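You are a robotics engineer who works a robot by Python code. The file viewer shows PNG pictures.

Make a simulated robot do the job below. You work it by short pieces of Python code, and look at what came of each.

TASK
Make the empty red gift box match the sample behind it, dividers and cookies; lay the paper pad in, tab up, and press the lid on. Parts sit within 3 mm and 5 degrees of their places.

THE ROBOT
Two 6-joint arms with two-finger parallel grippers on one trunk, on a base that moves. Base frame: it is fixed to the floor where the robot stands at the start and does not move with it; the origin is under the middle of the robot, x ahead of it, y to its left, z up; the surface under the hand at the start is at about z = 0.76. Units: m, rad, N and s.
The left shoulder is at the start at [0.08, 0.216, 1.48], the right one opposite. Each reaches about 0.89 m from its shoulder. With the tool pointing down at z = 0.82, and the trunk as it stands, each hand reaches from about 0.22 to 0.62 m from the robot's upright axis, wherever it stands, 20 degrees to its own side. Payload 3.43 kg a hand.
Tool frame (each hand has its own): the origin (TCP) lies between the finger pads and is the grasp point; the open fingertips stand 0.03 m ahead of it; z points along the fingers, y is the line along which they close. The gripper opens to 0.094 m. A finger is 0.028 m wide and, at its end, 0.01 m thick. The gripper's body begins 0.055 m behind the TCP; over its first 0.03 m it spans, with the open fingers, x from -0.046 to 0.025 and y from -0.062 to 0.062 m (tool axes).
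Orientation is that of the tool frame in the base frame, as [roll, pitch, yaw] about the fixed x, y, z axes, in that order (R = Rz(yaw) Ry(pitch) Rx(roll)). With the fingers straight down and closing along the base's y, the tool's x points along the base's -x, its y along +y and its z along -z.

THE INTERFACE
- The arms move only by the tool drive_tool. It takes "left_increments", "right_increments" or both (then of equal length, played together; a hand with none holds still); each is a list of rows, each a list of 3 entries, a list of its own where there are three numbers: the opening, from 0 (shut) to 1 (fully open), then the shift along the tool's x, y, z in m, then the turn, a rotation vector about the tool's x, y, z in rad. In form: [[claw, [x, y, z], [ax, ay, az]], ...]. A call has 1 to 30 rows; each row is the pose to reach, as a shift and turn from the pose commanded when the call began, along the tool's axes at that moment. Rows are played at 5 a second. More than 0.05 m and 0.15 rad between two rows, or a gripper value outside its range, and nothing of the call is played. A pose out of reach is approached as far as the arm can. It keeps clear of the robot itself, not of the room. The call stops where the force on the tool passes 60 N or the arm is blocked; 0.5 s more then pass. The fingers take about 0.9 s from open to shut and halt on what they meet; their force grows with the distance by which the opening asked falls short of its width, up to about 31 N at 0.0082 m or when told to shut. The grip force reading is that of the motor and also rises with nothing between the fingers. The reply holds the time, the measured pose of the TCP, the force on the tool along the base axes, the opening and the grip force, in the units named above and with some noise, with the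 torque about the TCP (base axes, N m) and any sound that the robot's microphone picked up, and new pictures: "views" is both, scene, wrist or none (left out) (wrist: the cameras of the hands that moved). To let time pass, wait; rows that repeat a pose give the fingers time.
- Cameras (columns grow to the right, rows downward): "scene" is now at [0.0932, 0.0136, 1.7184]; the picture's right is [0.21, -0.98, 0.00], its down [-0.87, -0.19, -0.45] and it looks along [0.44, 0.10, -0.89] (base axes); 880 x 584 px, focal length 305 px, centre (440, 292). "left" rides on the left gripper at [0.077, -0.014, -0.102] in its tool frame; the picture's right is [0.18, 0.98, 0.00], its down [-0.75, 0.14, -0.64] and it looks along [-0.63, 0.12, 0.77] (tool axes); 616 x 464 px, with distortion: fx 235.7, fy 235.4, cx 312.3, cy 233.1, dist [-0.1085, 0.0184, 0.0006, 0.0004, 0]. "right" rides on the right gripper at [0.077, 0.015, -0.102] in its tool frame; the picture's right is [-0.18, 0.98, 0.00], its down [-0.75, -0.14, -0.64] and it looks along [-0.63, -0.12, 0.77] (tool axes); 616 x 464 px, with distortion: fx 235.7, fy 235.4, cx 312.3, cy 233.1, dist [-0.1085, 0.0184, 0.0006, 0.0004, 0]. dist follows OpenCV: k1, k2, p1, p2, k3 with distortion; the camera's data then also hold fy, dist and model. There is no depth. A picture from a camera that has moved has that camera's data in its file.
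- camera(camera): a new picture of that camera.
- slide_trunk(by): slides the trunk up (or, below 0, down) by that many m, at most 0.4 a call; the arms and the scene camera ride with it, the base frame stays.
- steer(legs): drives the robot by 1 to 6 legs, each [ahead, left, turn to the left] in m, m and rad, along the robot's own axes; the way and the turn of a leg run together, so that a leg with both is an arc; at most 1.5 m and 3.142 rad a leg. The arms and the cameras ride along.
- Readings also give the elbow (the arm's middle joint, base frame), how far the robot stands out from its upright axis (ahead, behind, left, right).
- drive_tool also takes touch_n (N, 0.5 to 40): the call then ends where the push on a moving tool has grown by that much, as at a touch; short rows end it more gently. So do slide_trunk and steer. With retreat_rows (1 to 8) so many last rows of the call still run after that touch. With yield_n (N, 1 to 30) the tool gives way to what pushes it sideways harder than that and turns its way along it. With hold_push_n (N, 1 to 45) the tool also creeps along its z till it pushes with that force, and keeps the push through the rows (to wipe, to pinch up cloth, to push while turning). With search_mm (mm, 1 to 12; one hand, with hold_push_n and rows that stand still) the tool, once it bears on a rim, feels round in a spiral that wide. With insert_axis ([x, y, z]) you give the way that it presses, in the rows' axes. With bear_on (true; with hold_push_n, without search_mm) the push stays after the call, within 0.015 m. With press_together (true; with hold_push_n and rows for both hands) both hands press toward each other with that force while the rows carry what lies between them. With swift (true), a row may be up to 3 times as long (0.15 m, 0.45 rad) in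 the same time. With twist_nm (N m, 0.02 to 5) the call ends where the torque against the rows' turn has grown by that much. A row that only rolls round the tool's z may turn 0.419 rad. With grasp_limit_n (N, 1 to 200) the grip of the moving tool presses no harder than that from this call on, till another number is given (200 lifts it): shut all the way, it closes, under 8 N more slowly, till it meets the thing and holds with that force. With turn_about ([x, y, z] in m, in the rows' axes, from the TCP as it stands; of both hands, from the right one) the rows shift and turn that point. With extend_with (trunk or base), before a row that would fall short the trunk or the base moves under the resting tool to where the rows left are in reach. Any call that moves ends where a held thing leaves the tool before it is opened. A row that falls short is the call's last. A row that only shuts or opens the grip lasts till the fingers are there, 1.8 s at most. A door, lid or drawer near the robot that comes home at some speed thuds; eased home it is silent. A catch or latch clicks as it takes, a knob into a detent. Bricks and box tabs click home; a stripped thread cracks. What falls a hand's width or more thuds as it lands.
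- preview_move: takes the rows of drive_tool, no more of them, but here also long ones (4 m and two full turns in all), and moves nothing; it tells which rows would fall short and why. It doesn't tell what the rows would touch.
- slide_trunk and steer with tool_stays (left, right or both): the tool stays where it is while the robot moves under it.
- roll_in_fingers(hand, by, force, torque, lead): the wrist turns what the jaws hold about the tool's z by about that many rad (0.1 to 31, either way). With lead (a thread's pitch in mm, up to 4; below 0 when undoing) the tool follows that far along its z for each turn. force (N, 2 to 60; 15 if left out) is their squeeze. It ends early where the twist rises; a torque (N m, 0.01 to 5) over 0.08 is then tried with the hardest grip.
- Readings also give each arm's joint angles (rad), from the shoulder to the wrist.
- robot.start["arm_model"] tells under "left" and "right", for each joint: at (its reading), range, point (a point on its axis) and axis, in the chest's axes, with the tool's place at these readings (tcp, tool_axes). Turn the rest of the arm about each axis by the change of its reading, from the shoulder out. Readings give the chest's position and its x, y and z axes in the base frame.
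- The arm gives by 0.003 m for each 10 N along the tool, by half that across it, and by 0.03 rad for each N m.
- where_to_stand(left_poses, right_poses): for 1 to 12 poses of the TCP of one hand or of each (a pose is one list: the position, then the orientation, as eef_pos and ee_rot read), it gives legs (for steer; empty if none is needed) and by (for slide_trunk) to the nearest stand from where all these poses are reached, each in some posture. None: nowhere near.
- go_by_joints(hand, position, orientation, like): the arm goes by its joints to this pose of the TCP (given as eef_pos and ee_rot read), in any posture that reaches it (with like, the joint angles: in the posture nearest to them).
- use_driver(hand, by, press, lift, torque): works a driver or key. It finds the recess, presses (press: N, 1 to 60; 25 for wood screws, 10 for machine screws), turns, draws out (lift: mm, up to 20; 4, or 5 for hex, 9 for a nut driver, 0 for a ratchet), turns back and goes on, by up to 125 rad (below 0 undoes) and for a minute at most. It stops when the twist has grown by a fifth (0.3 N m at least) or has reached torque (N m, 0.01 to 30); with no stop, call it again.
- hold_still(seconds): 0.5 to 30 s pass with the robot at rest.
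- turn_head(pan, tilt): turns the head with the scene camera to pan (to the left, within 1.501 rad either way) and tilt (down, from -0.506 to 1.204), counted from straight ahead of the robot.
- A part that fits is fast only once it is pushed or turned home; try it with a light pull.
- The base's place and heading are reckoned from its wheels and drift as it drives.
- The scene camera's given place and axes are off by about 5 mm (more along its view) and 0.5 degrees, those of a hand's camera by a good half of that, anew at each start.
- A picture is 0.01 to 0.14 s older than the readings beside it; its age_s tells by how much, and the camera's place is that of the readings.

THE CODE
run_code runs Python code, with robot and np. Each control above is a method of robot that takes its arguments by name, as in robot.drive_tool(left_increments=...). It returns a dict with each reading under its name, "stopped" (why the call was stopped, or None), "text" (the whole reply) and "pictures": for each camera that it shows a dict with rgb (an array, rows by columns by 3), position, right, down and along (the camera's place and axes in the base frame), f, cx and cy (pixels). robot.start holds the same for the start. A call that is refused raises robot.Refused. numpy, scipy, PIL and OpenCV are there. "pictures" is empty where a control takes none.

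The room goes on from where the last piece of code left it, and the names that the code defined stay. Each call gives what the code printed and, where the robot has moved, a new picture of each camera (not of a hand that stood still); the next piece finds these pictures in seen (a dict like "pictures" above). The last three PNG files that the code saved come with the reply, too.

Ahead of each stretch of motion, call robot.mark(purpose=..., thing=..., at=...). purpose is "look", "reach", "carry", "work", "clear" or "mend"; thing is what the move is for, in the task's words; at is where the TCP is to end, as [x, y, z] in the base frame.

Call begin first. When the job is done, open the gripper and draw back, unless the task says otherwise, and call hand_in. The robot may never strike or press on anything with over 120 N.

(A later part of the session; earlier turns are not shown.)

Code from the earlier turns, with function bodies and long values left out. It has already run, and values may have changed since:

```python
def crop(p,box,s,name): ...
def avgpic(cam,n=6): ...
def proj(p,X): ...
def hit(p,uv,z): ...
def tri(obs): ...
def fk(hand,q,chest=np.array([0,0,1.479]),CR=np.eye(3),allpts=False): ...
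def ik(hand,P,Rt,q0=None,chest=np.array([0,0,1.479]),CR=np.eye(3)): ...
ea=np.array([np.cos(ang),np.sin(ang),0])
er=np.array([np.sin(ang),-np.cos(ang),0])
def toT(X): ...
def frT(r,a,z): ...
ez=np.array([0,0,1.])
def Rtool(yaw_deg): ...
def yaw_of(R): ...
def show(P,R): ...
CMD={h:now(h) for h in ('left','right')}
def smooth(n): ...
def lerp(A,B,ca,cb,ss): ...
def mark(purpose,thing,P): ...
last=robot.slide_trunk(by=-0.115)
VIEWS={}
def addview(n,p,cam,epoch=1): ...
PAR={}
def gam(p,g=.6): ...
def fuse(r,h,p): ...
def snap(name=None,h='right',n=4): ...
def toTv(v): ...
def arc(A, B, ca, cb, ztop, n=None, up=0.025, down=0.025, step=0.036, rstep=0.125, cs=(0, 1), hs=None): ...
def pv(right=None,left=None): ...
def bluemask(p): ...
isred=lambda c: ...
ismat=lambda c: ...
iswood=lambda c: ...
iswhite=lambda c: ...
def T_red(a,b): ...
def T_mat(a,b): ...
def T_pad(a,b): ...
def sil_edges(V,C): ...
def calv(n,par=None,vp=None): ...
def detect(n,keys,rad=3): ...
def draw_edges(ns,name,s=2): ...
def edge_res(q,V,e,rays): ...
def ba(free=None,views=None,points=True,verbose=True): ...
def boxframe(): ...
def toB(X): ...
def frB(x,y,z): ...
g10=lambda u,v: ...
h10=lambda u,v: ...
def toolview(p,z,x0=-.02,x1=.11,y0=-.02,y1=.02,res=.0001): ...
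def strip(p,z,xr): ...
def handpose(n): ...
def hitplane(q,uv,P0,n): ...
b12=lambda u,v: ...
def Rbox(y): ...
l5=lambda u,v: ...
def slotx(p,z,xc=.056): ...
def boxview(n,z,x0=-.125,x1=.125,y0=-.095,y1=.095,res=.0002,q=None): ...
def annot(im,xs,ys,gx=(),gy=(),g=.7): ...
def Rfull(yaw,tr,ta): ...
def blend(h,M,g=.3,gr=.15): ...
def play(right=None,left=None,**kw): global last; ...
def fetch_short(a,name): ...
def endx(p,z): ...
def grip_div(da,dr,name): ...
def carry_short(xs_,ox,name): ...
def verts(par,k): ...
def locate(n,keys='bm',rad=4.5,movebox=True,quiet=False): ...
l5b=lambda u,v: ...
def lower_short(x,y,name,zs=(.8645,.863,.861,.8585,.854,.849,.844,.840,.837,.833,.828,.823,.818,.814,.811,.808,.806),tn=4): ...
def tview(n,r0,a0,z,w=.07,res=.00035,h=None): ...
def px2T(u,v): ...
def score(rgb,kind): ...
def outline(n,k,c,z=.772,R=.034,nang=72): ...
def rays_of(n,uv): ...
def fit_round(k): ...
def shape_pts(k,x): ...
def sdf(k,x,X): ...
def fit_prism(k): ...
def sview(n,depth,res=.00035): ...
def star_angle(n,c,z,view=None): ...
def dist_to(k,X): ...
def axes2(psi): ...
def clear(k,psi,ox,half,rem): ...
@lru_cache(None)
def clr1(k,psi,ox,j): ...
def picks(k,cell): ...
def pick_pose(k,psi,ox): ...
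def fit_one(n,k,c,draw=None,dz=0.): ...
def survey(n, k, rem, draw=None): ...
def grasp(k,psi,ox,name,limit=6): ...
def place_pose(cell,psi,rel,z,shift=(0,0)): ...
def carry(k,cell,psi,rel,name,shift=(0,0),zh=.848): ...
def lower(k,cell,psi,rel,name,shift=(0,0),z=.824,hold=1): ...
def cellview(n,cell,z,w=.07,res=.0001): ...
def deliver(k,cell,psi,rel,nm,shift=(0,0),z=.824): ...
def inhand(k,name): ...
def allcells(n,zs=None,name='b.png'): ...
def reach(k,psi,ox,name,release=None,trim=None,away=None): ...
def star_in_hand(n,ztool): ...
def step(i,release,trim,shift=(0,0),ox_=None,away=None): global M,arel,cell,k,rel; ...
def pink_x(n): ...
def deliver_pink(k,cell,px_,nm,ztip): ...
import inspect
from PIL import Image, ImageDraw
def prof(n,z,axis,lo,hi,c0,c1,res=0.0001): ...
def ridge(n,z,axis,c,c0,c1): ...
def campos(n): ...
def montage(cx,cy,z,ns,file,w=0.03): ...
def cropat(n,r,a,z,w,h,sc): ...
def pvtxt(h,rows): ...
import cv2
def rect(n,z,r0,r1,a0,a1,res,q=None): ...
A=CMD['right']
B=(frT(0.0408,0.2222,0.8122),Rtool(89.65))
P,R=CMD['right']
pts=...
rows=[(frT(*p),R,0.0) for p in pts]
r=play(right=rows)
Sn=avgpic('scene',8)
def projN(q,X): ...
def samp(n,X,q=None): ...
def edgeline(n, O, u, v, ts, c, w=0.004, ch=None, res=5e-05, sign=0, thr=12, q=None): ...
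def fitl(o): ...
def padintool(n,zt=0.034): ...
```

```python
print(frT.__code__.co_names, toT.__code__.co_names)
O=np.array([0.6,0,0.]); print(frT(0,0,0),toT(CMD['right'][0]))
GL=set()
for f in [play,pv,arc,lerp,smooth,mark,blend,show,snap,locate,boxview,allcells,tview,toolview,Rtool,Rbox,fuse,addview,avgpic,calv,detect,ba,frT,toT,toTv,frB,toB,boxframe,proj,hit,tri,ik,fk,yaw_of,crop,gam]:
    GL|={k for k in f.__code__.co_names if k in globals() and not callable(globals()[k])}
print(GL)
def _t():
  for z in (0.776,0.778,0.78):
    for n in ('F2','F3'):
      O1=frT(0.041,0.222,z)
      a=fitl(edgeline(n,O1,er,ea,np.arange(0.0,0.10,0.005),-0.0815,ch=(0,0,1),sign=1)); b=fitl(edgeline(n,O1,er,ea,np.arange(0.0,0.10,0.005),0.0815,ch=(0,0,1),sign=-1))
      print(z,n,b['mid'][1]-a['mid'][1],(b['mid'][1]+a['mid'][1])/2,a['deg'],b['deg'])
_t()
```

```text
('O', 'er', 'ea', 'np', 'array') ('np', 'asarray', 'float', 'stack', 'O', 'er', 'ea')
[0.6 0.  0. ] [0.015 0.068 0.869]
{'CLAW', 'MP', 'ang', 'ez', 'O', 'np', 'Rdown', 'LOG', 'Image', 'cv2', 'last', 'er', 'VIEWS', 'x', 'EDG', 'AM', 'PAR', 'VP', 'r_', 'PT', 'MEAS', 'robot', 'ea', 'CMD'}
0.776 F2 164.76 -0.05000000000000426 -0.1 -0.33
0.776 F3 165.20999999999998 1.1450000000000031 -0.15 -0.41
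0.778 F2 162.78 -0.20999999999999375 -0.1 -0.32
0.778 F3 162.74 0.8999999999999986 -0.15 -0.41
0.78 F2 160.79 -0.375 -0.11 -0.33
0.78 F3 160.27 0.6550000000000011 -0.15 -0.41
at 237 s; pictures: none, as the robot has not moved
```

```python
PAR.update(br=-0.2686,ba=-0.0483,bt=-0.0100)
PADT=np.array([-0.0018,0.0003,0.034])
Rg=Rbox(90.0)
def padgoal(z,dx=0,dy=0,Rg=Rg):
    c=frB(dx,dy,z); 
    return c-Rg@np.array([PADT[0],PADT[1],0])
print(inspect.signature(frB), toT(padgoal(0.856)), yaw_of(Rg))
A=CMD['right']; G=padgoal(0.856)
def bez(ctrl,s):
    c=[np.array(p,float) for p in ctrl]
    while len(c)>1: c=[(1-s)*c[i]+s*c[i+1] for i in range(len(c)-1)]
    return c[0]
g=toT(G)
ctrl=[toT(A[0]),(-0.02,-0.03,0.872),(-0.16,g[1],0.872),g]
rows=[]
for s in smooth(12):
    (P_,R_,c_),=lerp(A,(G,Rg),0,0,[s]); p=bez(ctrl,s); rows.append((frT(*p),R_,0.0)); print(np.round(p,3))
rows.append(rows[-1])
print(pv(right=rows))
```

```text
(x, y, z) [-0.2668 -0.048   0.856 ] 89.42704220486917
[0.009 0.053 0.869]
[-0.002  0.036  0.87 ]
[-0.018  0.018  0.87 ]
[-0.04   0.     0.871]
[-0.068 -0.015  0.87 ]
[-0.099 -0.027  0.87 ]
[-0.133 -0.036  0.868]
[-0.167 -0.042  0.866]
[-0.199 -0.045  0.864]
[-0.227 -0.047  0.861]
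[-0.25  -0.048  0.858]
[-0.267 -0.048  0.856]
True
at 237 s; pictures: scene
```

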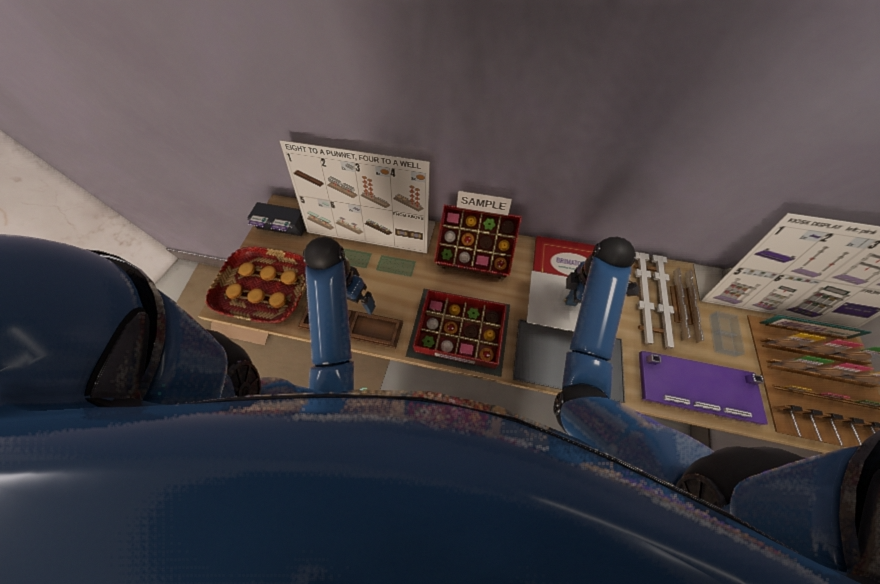

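```python
snap('LF5','left',n=6)
r=play(right=rows)
snap('F6',n=6); snap('LF6','left',n=6)
padintool('F6')
Image.fromarray(gam(VIEWS['LF6'],.8)['rgb'].astype(np.uint8)).resize((1232,928),Image.BICUBIC).save('a.png')
Image.fromarray(gam(VIEWS['F6'],.8)['rgb'].astype(np.uint8)).resize((1232,928),Image.BICUBIC).save('b.png')
```

```text
right T=[-0.266  -0.047   0.8564] yaw=89.69 tilt(r,a)=-0.26,-0.01 err(mm) [0.8 1.  0.4] open 0.002 grip 31.1 F [ 0.8 -0.1  0.1] Tq [-0.03  0.03  0.03] t 240.1
F6 y- {'c': np.float64(-80.99), 'deg': np.float64(-0.13), 'n': 29, 'sd': np.float64(0.02), 'mid': (np.float64(30.0), np.float64(-81.06))}
F6 y+ {'c': np.float64(81.78), 'deg': np.float64(0.03), 'n': 23, 'sd': np.float64(0.03), 'mid': (np.float64(25.0), np.float64(81.79))}
F6 x+ {'c': np.float64(108.13), 'deg': np.float64(0.19), 'n': 5, 'sd': np.float64(0.01), 'mid': (np.float64(-72.0), np.float64(107.89))}
at 240 s; pictures: scene, right, a.png, b.png
```

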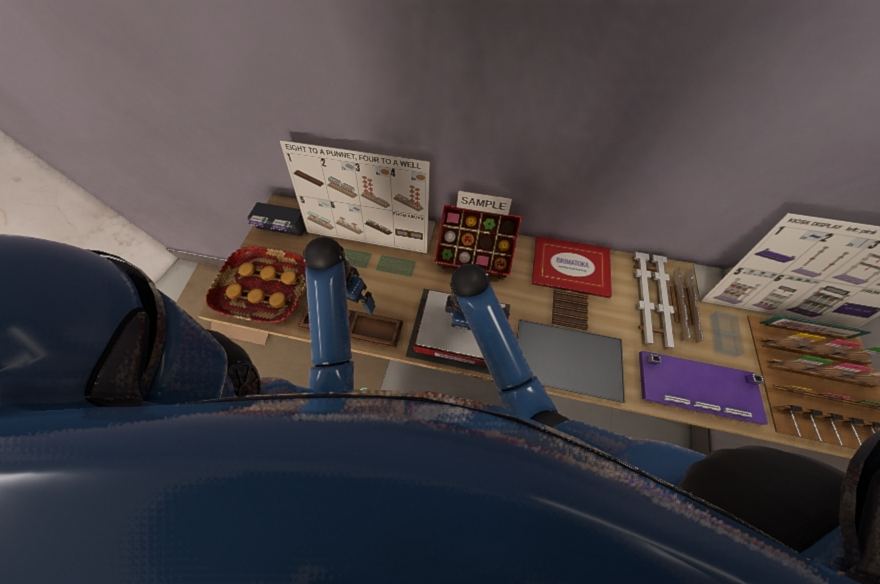

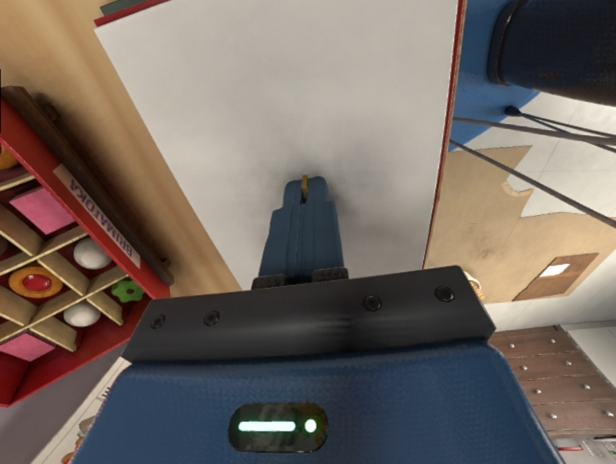

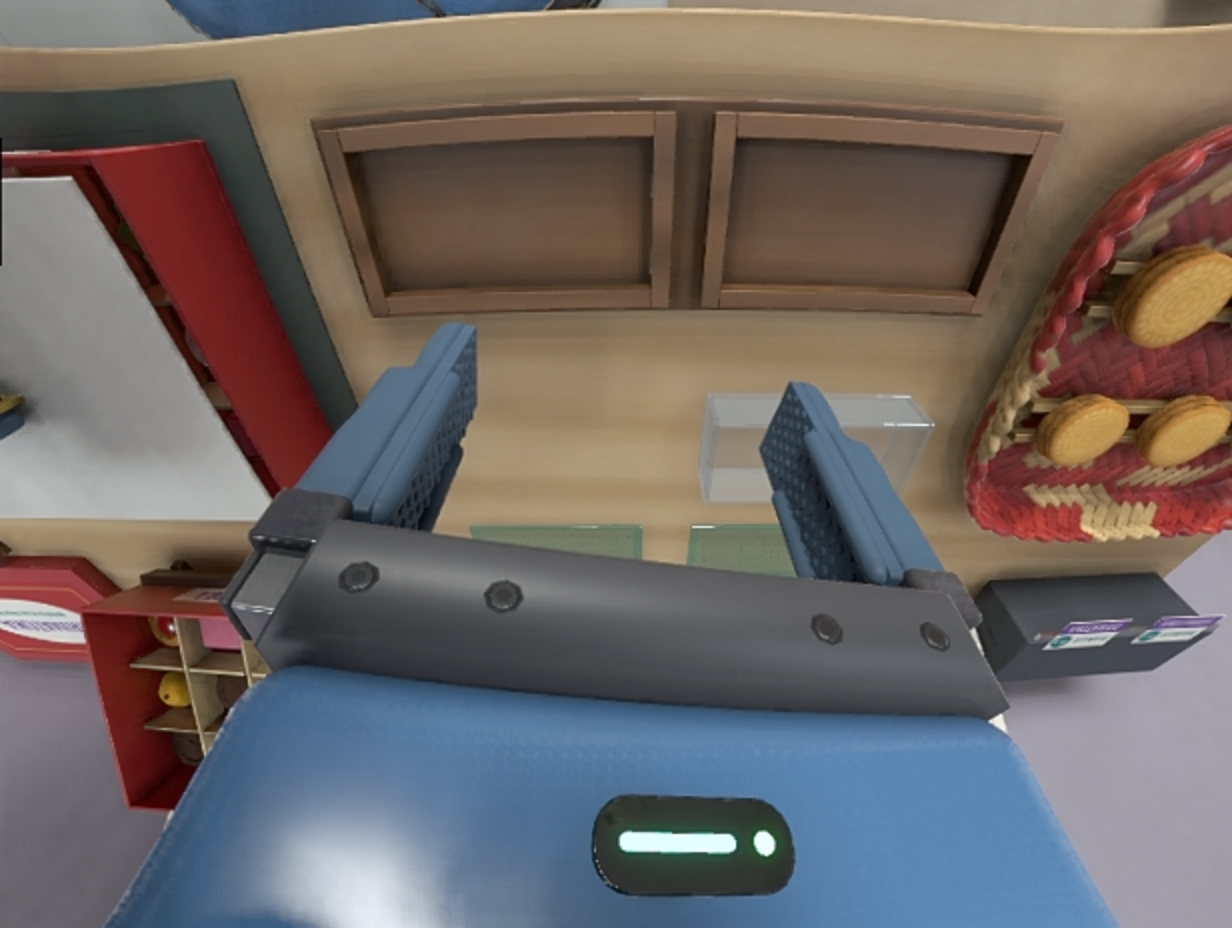

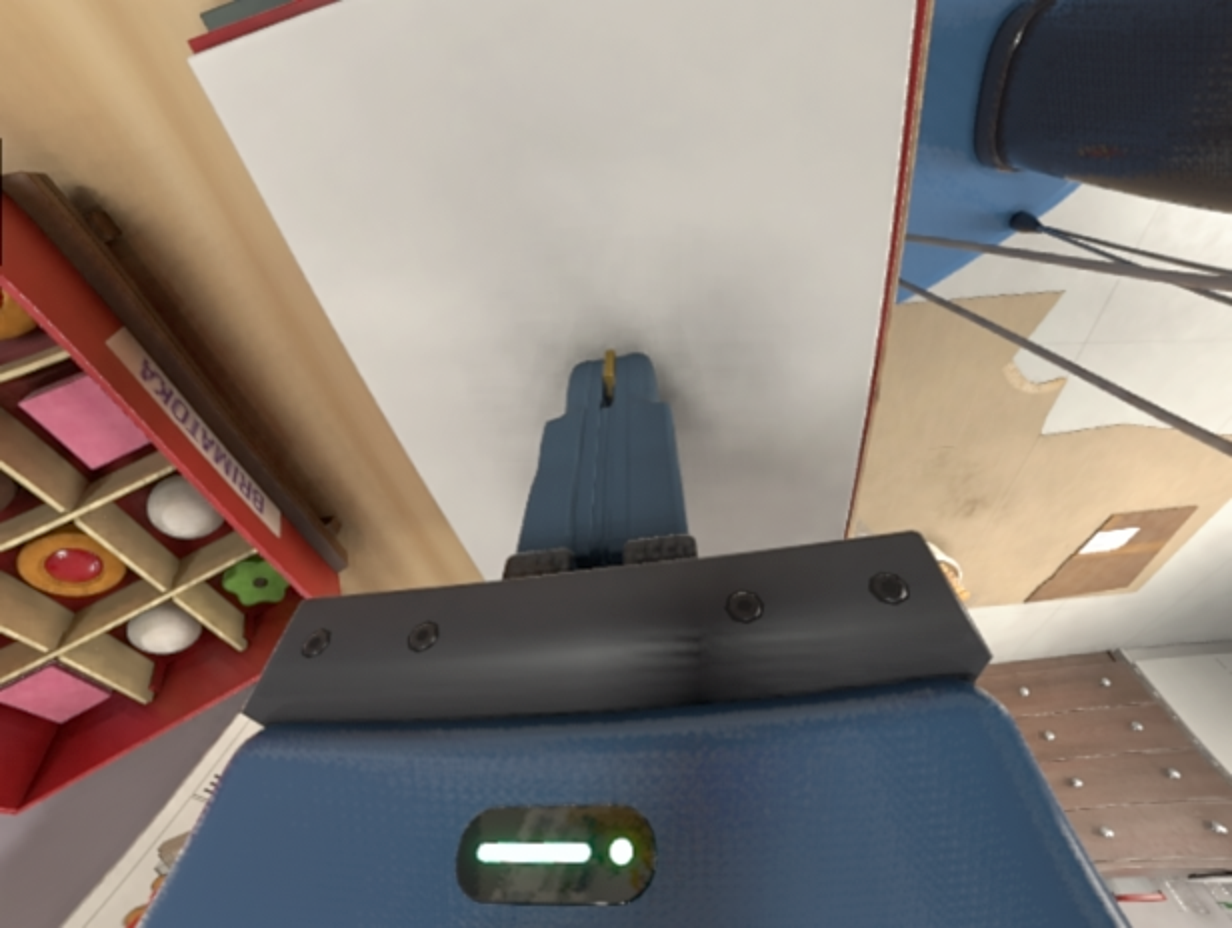

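```python
def toolrect(n,zt,x0,x1,y0,y1,res):
    v=VIEWS[n]; P,R=v['P'],v['R']
    xs=np.arange(x0,x1,res); ys=np.arange(y0,y1,res); Xx,Yy=np.meshgrid(xs,ys)
    X=P+R[:,2]*zt+Xx[...,None]*R[:,0]+Yy[...,None]*R[:,1]
    return samp(n,X)[0].clip(0,255).astype(np.uint8)
def levelrect(n,z,x0,x1,y0,y1,res):
    # level plane, axes of the tool's yaw, origin under the pad centre
    v=VIEWS[n]; P,R=v['P'],v['R']; c=P+R@PADT; c[2]=z
    x=R[:,0].copy(); x[2]=0; x/=np.linalg.norm(x); y=np.cross(x,ez)
    xs=np.arange(x0,x1,res); ys=np.arange(y0,y1,res); Xx,Yy=np.meshgrid(xs,ys)
    return samp(n,c+Xx[...,None]*x+Yy[...,None]*y)[0].clip(0,255).astype(np.uint8),c,x,y
im,c,x_,y_=levelrect('F6',0.8134,0.09,0.13,-0.10,-0.06,0.00005)
im2,_,_,_=levelrect('F6',0.8134,-0.05,0.11,0.075,0.095,0.0001)
W=Image.new('RGB',(1600,1010)); W.paste(Image.fromarray(im),(0,0)); W.paste(Image.fromarray(im2),(0,810)); W.save('a.png')
print('front',fitl(edgeline('F6',c,x_,y_,np.arange(0.03,0.105,0.004),0.0870,w=0.002,ch=(1,-1,0),sign=-1,thr=5)))
print('right',fitl(edgeline('F6',c,y_,x_,np.arange(-0.082,-0.05,0.002),0.1148,w=0.0025,ch=(1,-1,0),sign=-1,thr=5)))
print('back',fitl(edgeline('F6',c,x_,y_,np.arange(0.1125,0.1135,0.0002),-0.0864,w=0.003,ch=(1,-1,0),sign=1,thr=5)))
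print('pad centre in box',toB(VIEWS['F6']['P']+VIEWS['F6']['R']@PADT))
# left camera: pad top edges against the box
kk={k:PAR[k] for k in ('br','ba','bt')}
locate('LF5'); print(PAR['br'],PAR['ba'],PAR['bt'])
locate('LF6'); print(PAR['br'],PAR['ba'],PAR['bt'])
cB=frB(0,0,0.8564-0.034); bx=frB(1,0,0)-frB(0,0,0); by=frB(0,1,0)-frB(0,0,0)
print('L left',fitl(edgeline('LF6',cB,by,bx,np.arange(-0.07,0.06,0.005),-0.1096,ch=(0,0,1),sign=1)))
print('L front',fitl(edgeline('LF6',cB,bx,by,np.arange(-0.105,-0.06,0.003),-0.0814,ch=(0,0,1),sign=1)))
print('L back',fitl(edgeline('LF6',cB,bx,by,np.arange(-0.1,0.05,0.005),0.0814,ch=(0,0,1),sign=-1)))
print(toB(np.array(calv('LF6')['position'])))
PAR.update(kk)
```

```text
front {'c': np.float64(88.09), 'deg': np.float64(0.1), 'n': 13, 'sd': np.float64(0.03), 'mid': (np.float64(58.0), np.float64(88.19))}
right {'c': np.float64(115.37), 'deg': np.float64(0.71), 'n': 5, 'sd': np.float64(0.02), 'mid': (np.float64(-78.0), np.float64(114.4))}
back {'c': np.float64(-84.1), 'deg': np.float64(-0.48), 'n': 6, 'sd': np.float64(0.01), 'mid': (np.float64(113.0), np.float64(-85.04))}
pad centre in box [0.0006 0.001  0.8224]
Traceback (most recent call last):
  File "code117", line 22, in <module>
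    locate('LF5'); print(PAR['br'],PAR['ba'],PAR['bt'])
    ~~~~~~^^^^^^^
  File "code53", line 7, in locate
    detect(n,keys,rd); ek=[k for k in EDG if k[0]==n]
    ~~~~~~^^^^^^^^^^^
  File "code26", line 68, in detect
    V=verts(PAR,k)
  File "code52", line 5, in verts
    return np.vstack([rect(par,k,par[k+'z1']),rect(par,k,par[k+'z0'] if k+'z0' in par else par[k+'z1'])])
                      ~~~~^^^^^^^^^^^^^^^^^^^
TypeError: rect() missing 4 required positional arguments: 'r1', 'a0', 'a1', and 'res'
at 240 s; pictures: a.png
```

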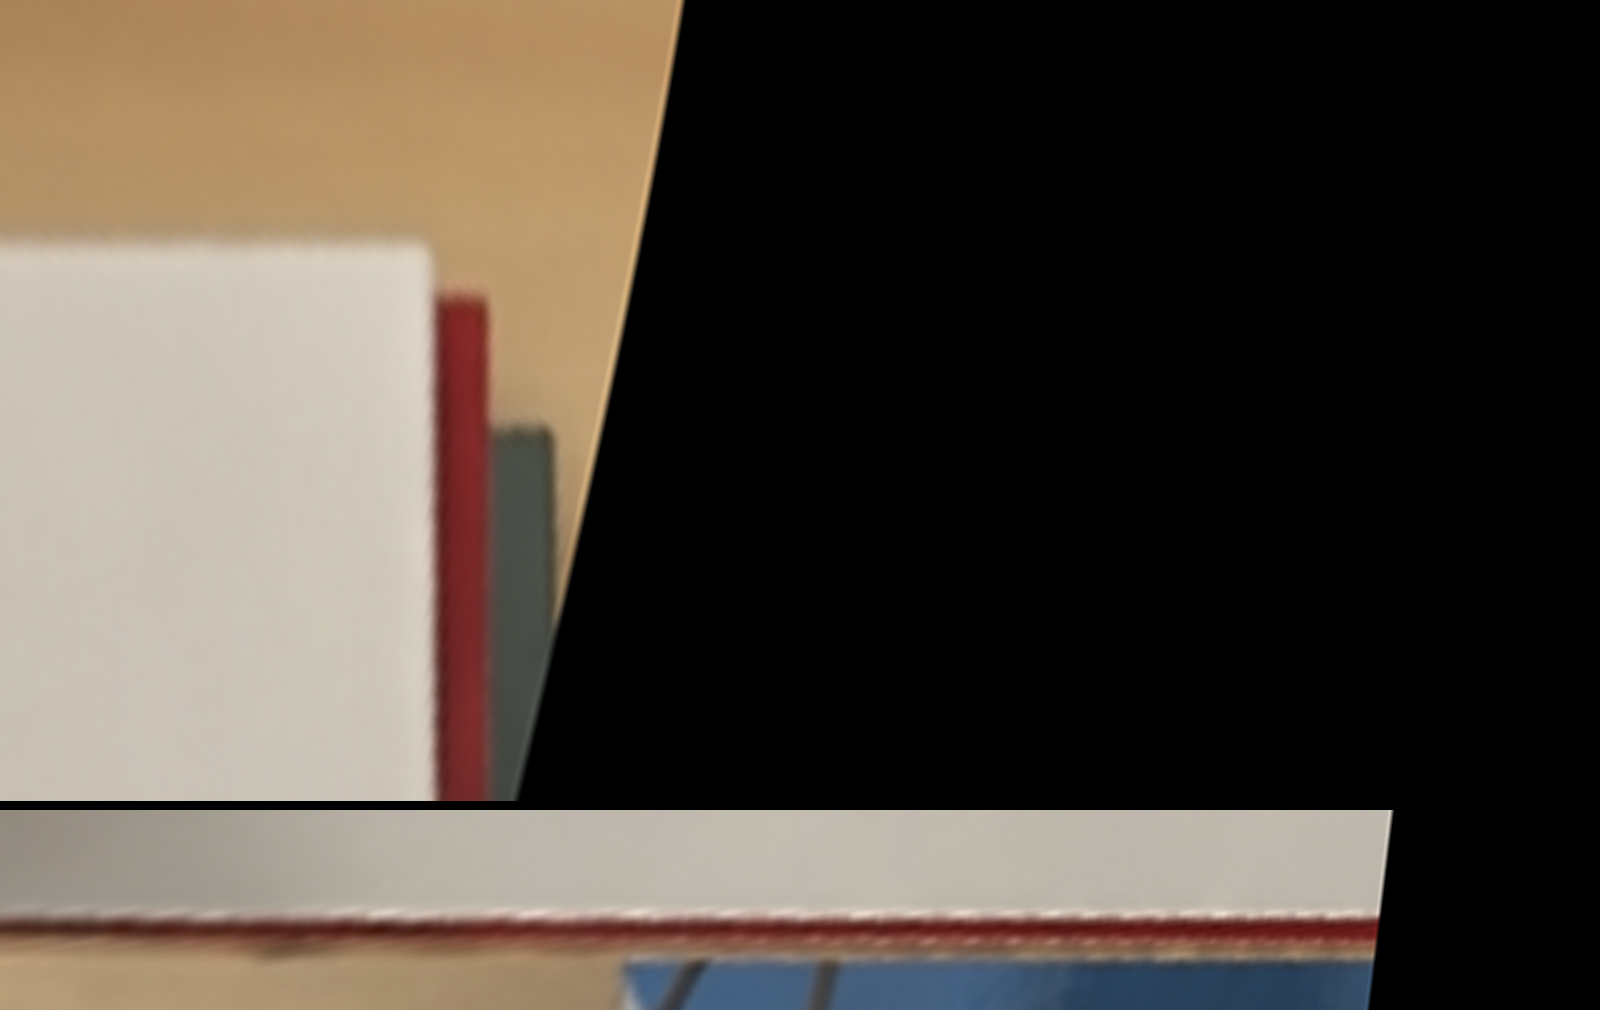

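```python
rectT=rect
def rect(par,k,z):
    t=par[k+'t']; c,s=np.cos(t),np.sin(t); L,Wd=par[k+'L'],par[k+'W']
    return np.array([frT(par[k+'r']+c*x-s*y,par[k+'a']+s*x+c*y,z) for x,y in ((-L,-Wd),(L,-Wd),(L,Wd),(-L,Wd))])
PAR.update(kk)
locate('C12f'); print(PAR['br'],PAR['ba'],PAR['bt']); PAR.update(kk)
A=CMD['right']
G=A[0]-0.001*ea
mark('carry','paper pad',np.array([G[0],G[1],0.828]))
zs=[0.854,0.851,0.847,0.842,0.837,0.833,0.830,0.828,0.8265,0.825]
rows=[(np.array([G[0],G[1],z]),A[1],0.0) for z in zs]
r=play(right=rows,touch_n=2.5)
print(r['stopped'])
snap('F7',n=6); snap('LF7','left',n=6)
padintool('F7')
Image.fromarray(gam(VIEWS['LF7'],.8)['rgb'].astype(np.uint8)).crop((0,0,308,420)).resize((924,1260),Image.BICUBIC).save('a.png')
```

```text
C12f adj [-0.2  0.4 -0.1  0.4  0.1  0.1  0.5  0.1 -1.1] b01[34]:-0.0/0.2 b23[46]:0.0/0.1 b03[40]:0.0/0.1 m23[50]:0.0/0.1
  box xyz [-0.086   0.0579  0.8733] yaw rel 89.85 | cmd [0.0013 0.0002 0.856 ] 90.06 T=[-0.3535  0.0106  0.8733] yaw=89.22 tilt(r,a)=-0.04,-0.02
-0.2680919661989773 -0.048170824106297416 -0.01106054152811052
right T=[-0.2656 -0.0483  0.8288] yaw=89.74 tilt(r,a)=-0.24,-0.01 err(mm) [1.2 0.7 0. ] open 0.002 grip 31.4 F [ 0.1 -0.4  1.6] Tq [-0.   -0.02 -0.01] t 242.5
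STOPPED: stopped in row 10 (right hand): the force on the tool changed by as much as was asked; the commanded pose now 
stopped in row 10 (right hand): the force on the tool changed by as much as was asked; the commanded pose now lies on the row's line, as far along as the tool got
F7 y- {'c': np.float64(-81.19), 'deg': np.float64(-0.13), 'n': 29, 'sd': np.float64(0.03), 'mid': (np.float64(30.0), np.float64(-81.26))}
F7 y+ {'c': np.float64(81.75), 'deg': np.float64(0.07), 'n': 25, 'sd': np.float64(0.03), 'mid': (np.float64(20.0), np.float64(81.77))}
F7 x+ {'c': np.float64(107.24), 'deg': np.float64(-0.34), 'n': 5, 'sd': np.float64(0.07), 'mid': (np.float64(-72.0), np.float64(107.66))}
at 243 s; pictures: scene, right, a.png
```

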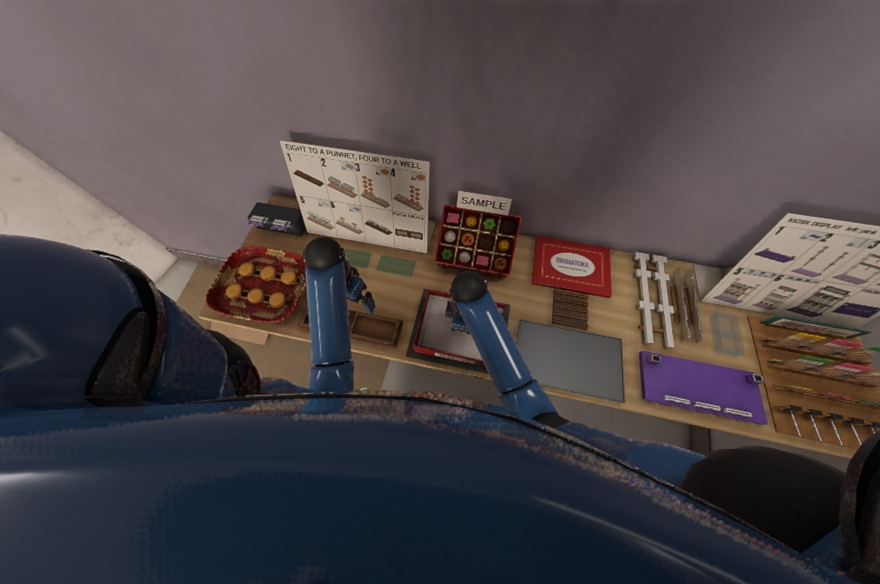

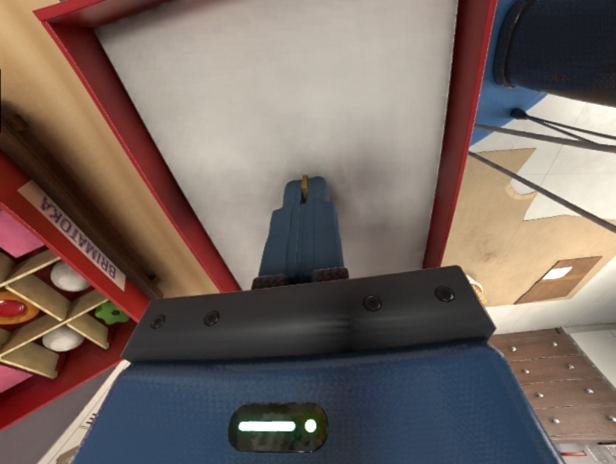

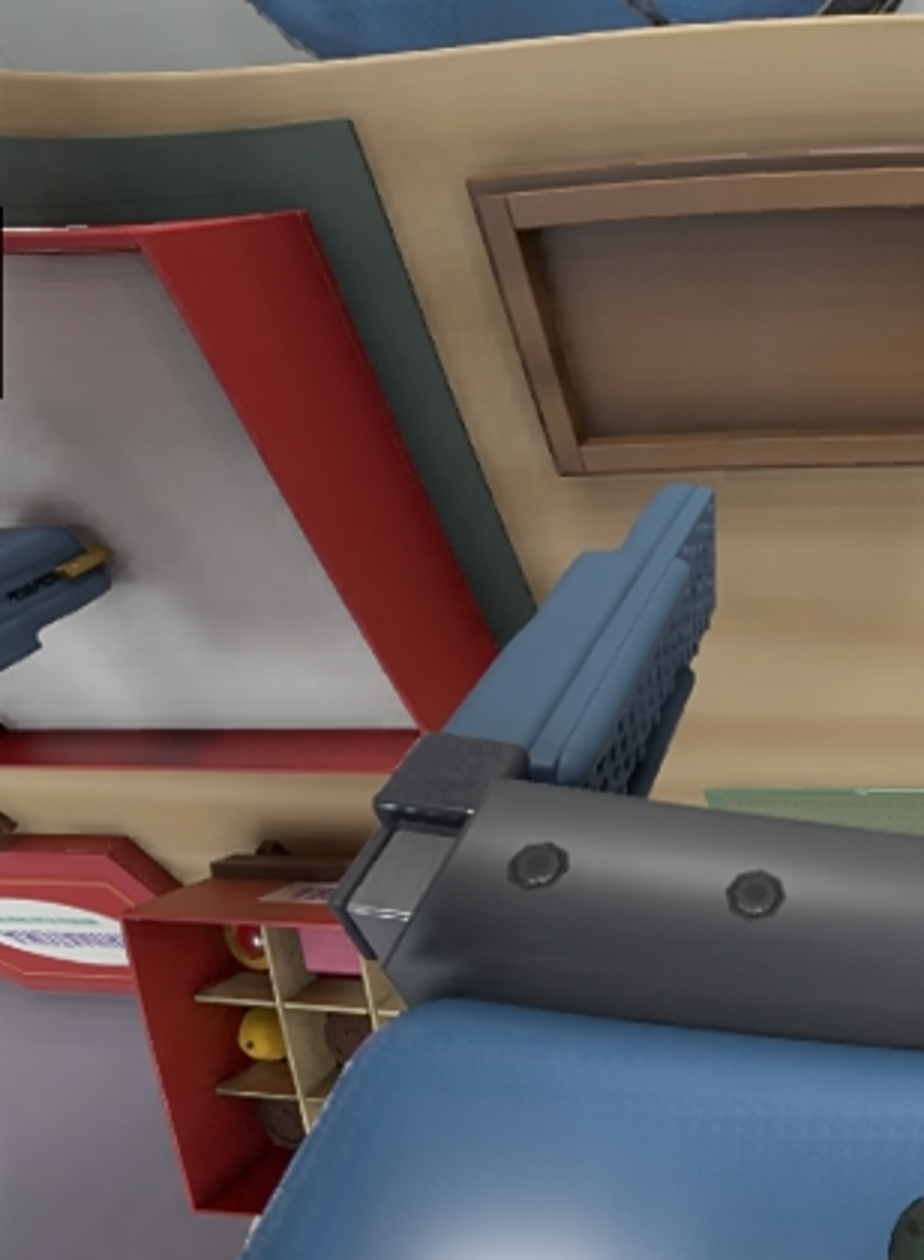

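```python
locate('F7'); print(PAR['br'],PAR['ba'],PAR['bt'])
q=calv('F7')
v=VIEWS['F7']
im,c,x_,y_=levelrect('F7',0.8134,0.09,0.13,-0.10,-0.06,0.00005)
print('front',fitl(edgeline('F7',c,x_,y_,np.arange(0.0,0.09,0.004),0.0870,w=0.002,ch=(1,-1,0),sign=-1,thr=5)))
print('back',fitl(edgeline('F7',c,x_,y_,np.arange(0.0,0.11,0.004),-0.0864,w=0.003,ch=(1,-1,0),sign=1,thr=5)))
print('right',fitl(edgeline('F7',c,y_,x_,np.arange(-0.085,-0.05,0.001),0.1148,w=0.0025,ch=(1,-1,0),sign=-1,thr=5)))
Image.fromarray(gam(VIEWS['S0'],.7)['rgb'].astype(np.uint8)).resize((1320,876),Image.BICUBIC).save('a.png')
Image.fromarray(gam(VIEWS['S1'],.7)['rgb'].astype(np.uint8)).resize((1320,876),Image.BICUBIC).save('b.png')
W=Image.new('RGB',(1232,928))
for i,n in enumerate(['L0','R0','R1','R2']): W.paste(Image.fromarray(gam(VIEWS[n],.8)['rgb'].astype(np.uint8)),(616*(i%2),464*(i//2)))
W.save('c.png')
```

```text
F7 adj [ 0.  -0.  -0.3  0.1 -0.   0.1 -0.  -0.  -0.6] b01[30]:-0.0/0.2 b23[67]:0.0/0.1
  box xyz [0.003  0.0001 0.8286] yaw rel 90.35 | cmd [ 0.0018 -0.0007  0.8288] 90.04 T=[-0.2656 -0.0483  0.8286] yaw=89.74 tilt(r,a)=-0.24,-0.01
-0.2686005128952427 -0.04834828912763005 -0.010629551000926258
front {'c': np.float64(86.26), 'deg': np.float64(0.42), 'n': 21, 'sd': np.float64(0.02), 'mid': (np.float64(40.0), np.float64(86.55))}
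back {'c': np.float64(-86.73), 'deg': np.float64(0.37), 'n': 28, 'sd': np.float64(0.02), 'mid': (np.float64(54.0), np.float64(-86.38))}
right None
at 243 s; pictures: a.png, b.png, c.png
```

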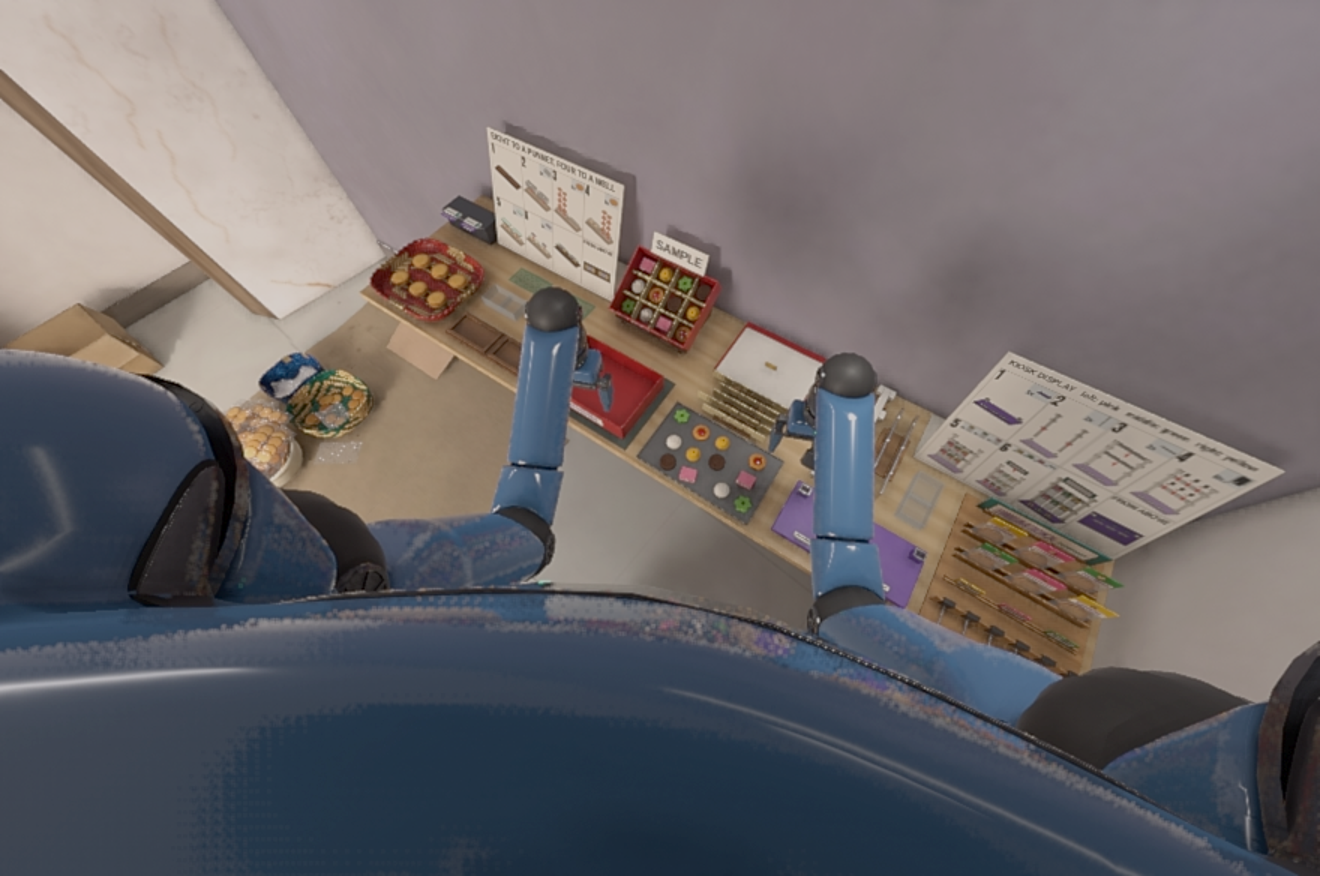

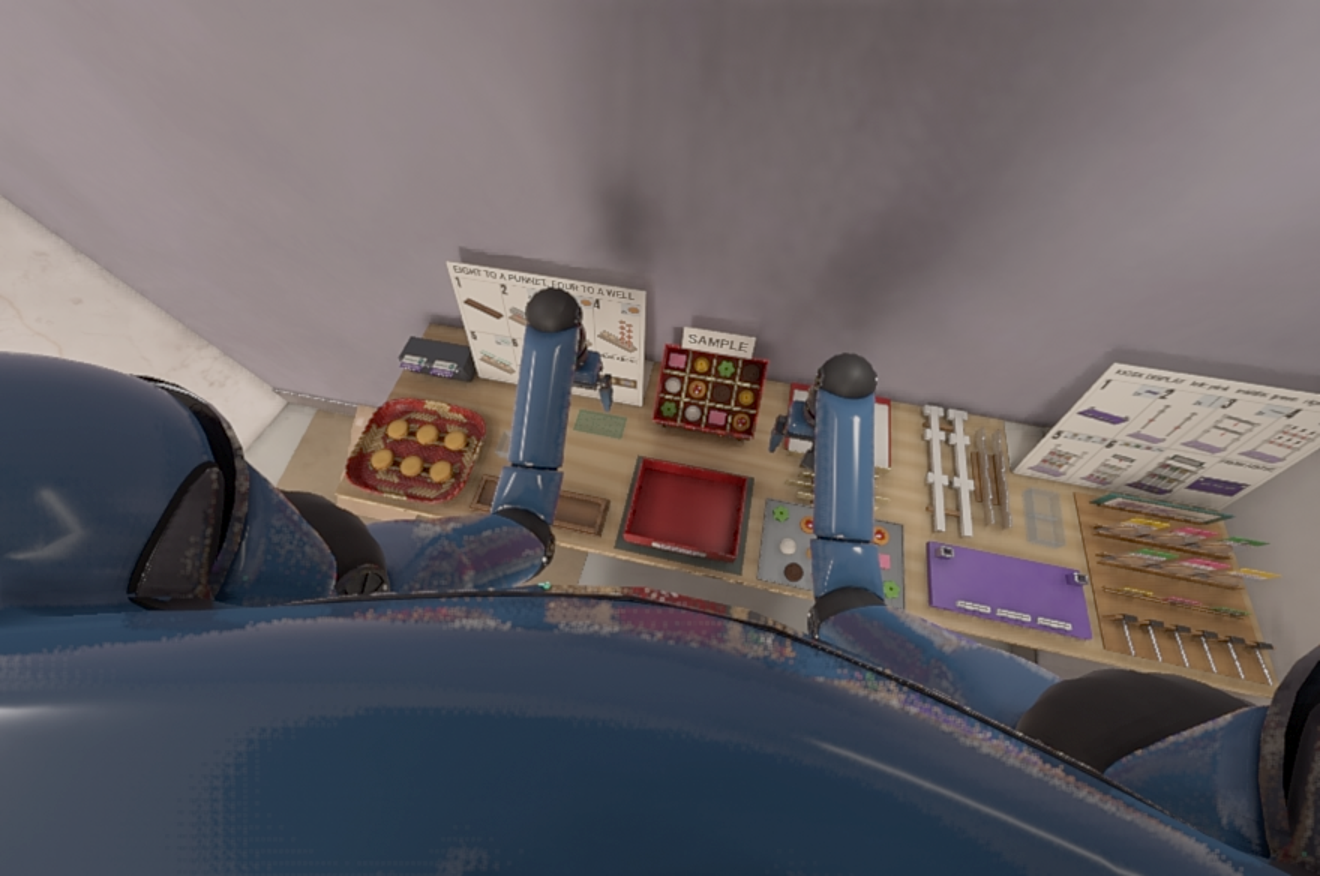

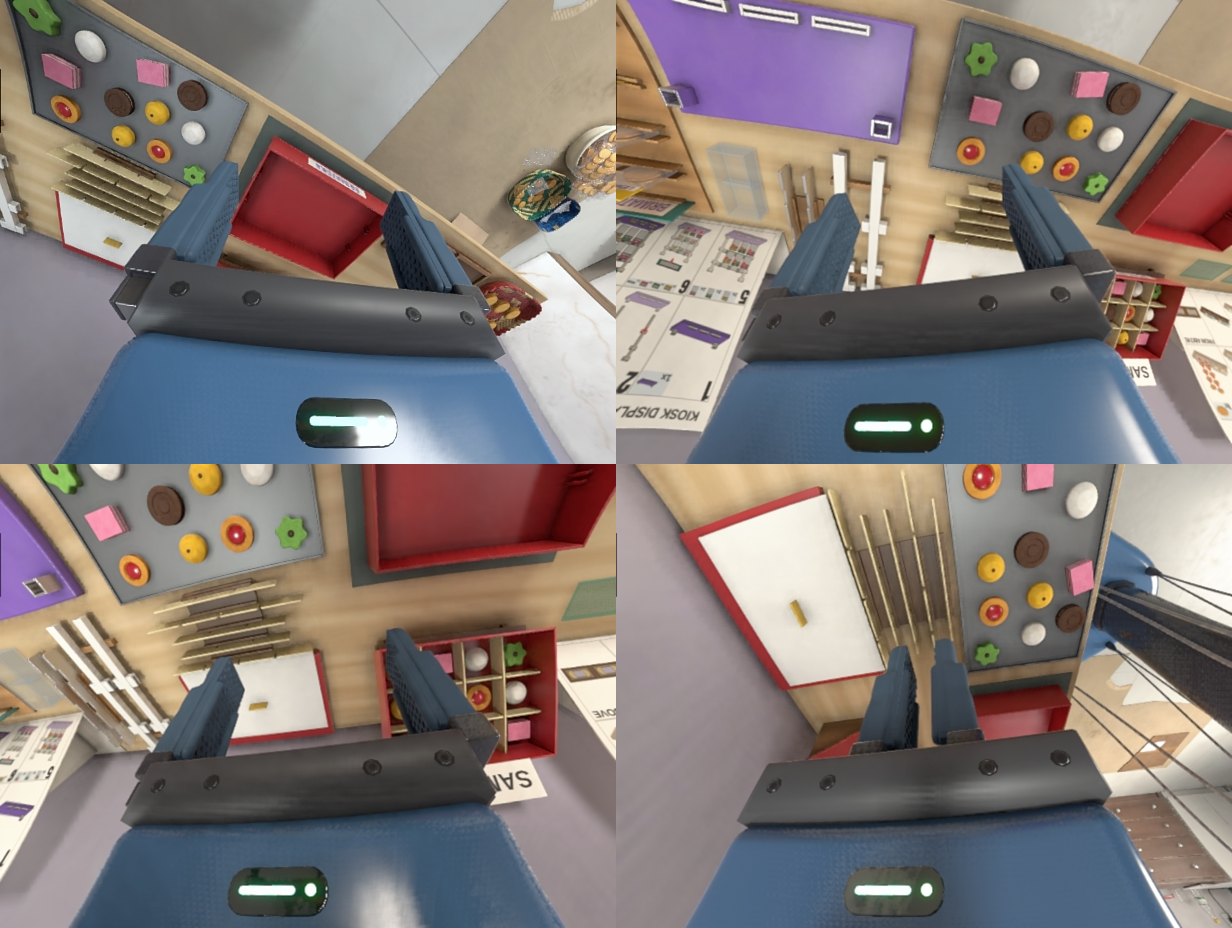

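```python
CH0=np.array(last['chest position']) if 'chest position' in last else None
print([k for k in last.keys()])
```

```text
['stopped', 'text', 'time', 'left_eef_pos', 'left_ee_rot', 'left_wrist_force', 'left_ft_torque', 'left_opening', 'left_gripper_force', 'left_joint angles', 'left_elbow', 'right_eef_pos', 'right_ee_rot', 'right_wrist_force', 'right_ft_torque', 'right_opening', 'right_gripper_force', 'right_joint angles', 'right_elbow', "right joints allow a turn about the tool's z of", 'trunk travel left (down, up)', 'robot x, y, heading', 'stands out', 'chest position', 'chest axes', 'head pan, tilt', 'stopped in row 10 (right hand)', 'pictures']
at 243 s; pictures: none, as the robot has not moved
```

```python
def _t():
  for z in (0.774,0.776,0.778):
    for n in ('F2','F3','F5'):
      O1=frT(0.0426,0.2366,z)
      b=fitl(edgeline(n,O1,er,ea,np.arange(0.0,0.11,0.005) if n!='F5' else np.arange(-0.1,0.05,0.005),0.089,ch=(1,-1,0),sign=-1,w=0.006))
      rr=fitl(edgeline(n,O1,ea,er,np.arange(0.05,0.087,0.002),0.1165,ch=(1,-1,0),sign=-1,w=0.005))
      ll=fitl(edgeline(n,O1,ea,er,np.arange(-0.01,0.08,0.003) if n=='F5' else np.arange(-0.012,0.03,0.003),-0.1175,ch=(1,-1,0),sign=1,w=0.008))
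      print(z,n,'back',b and (b['mid'],b['deg']),'right',rr and (rr['mid'],rr['deg']),'left',ll and (ll['mid'],ll['deg']))
_t()
Sn=avgpic('scene',8); addview('SF7',Sn,'scene')
crop(gam(Sn,.8),(520,225,630,310),10,'a.png')
W=Image.new('RGB',(1500,1000))
W.paste(cropat('F1',-0.07,0.16,0.77,62,41,6),(0,0))
W.paste(cropat('C11c',0.13,0.15,0.77,62,41,6),(750,0))
W.paste(cropat('R2',0.15,0.2,0.77,62,41,6),(0,500))
W.paste(cropat('LF7',-0.07,0.18,0.77,62,41,6),(750,500))
W.save('b.png')
```

```text
0.774 F2 back ((np.float64(52.5), np.float64(90.91)), np.float64(-0.29)) right ((np.float64(77.0), np.float64(116.93)), np.float64(0.26)) left ((np.float64(7.5), np.float64(-120.85)), np.float64(0.41))
0.774 F3 back ((np.float64(52.5), np.float64(92.2)), np.float64(-0.36)) right None left None
0.774 F5 back ((np.float64(-25.0), np.float64(92.26)), np.float64(-0.25)) right None left ((np.float64(33.5), np.float64(-119.65)), np.float64(0.14))
0.776 F2 back ((np.float64(52.5), np.float64(89.49)), np.float64(-0.29)) right ((np.float64(78.0), np.float64(116.47)), np.float64(0.48)) left ((np.float64(7.5), np.float64(-118.5)), np.float64(0.42))
0.776 F3 back ((np.float64(52.5), np.float64(90.4)), np.float64(-0.36)) right None left None
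0.776 F5 back ((np.float64(-25.0), np.float64(89.43)), np.float64(-0.32)) right None left ((np.float64(32.0), np.float64(-117.88)), np.float64(0.13))
0.778 F2 back ((np.float64(52.5), np.float64(88.08)), np.float64(-0.29)) right ((np.float64(78.0), np.float64(116.01)), np.float64(0.57)) left ((np.float64(7.5), np.float64(-116.14)), np.float64(0.42))
0.778 F3 back ((np.float64(52.5), np.float64(88.59)), np.float64(-0.37)) right None left None
0.778 F5 back ((np.float64(-27.5), np.float64(86.55)), np.float64(-0.32)) right None left ((np.float64(30.5), np.float64(-116.11)), np.float64(0.1))
at 243 s; pictures: a.png, b.png
```

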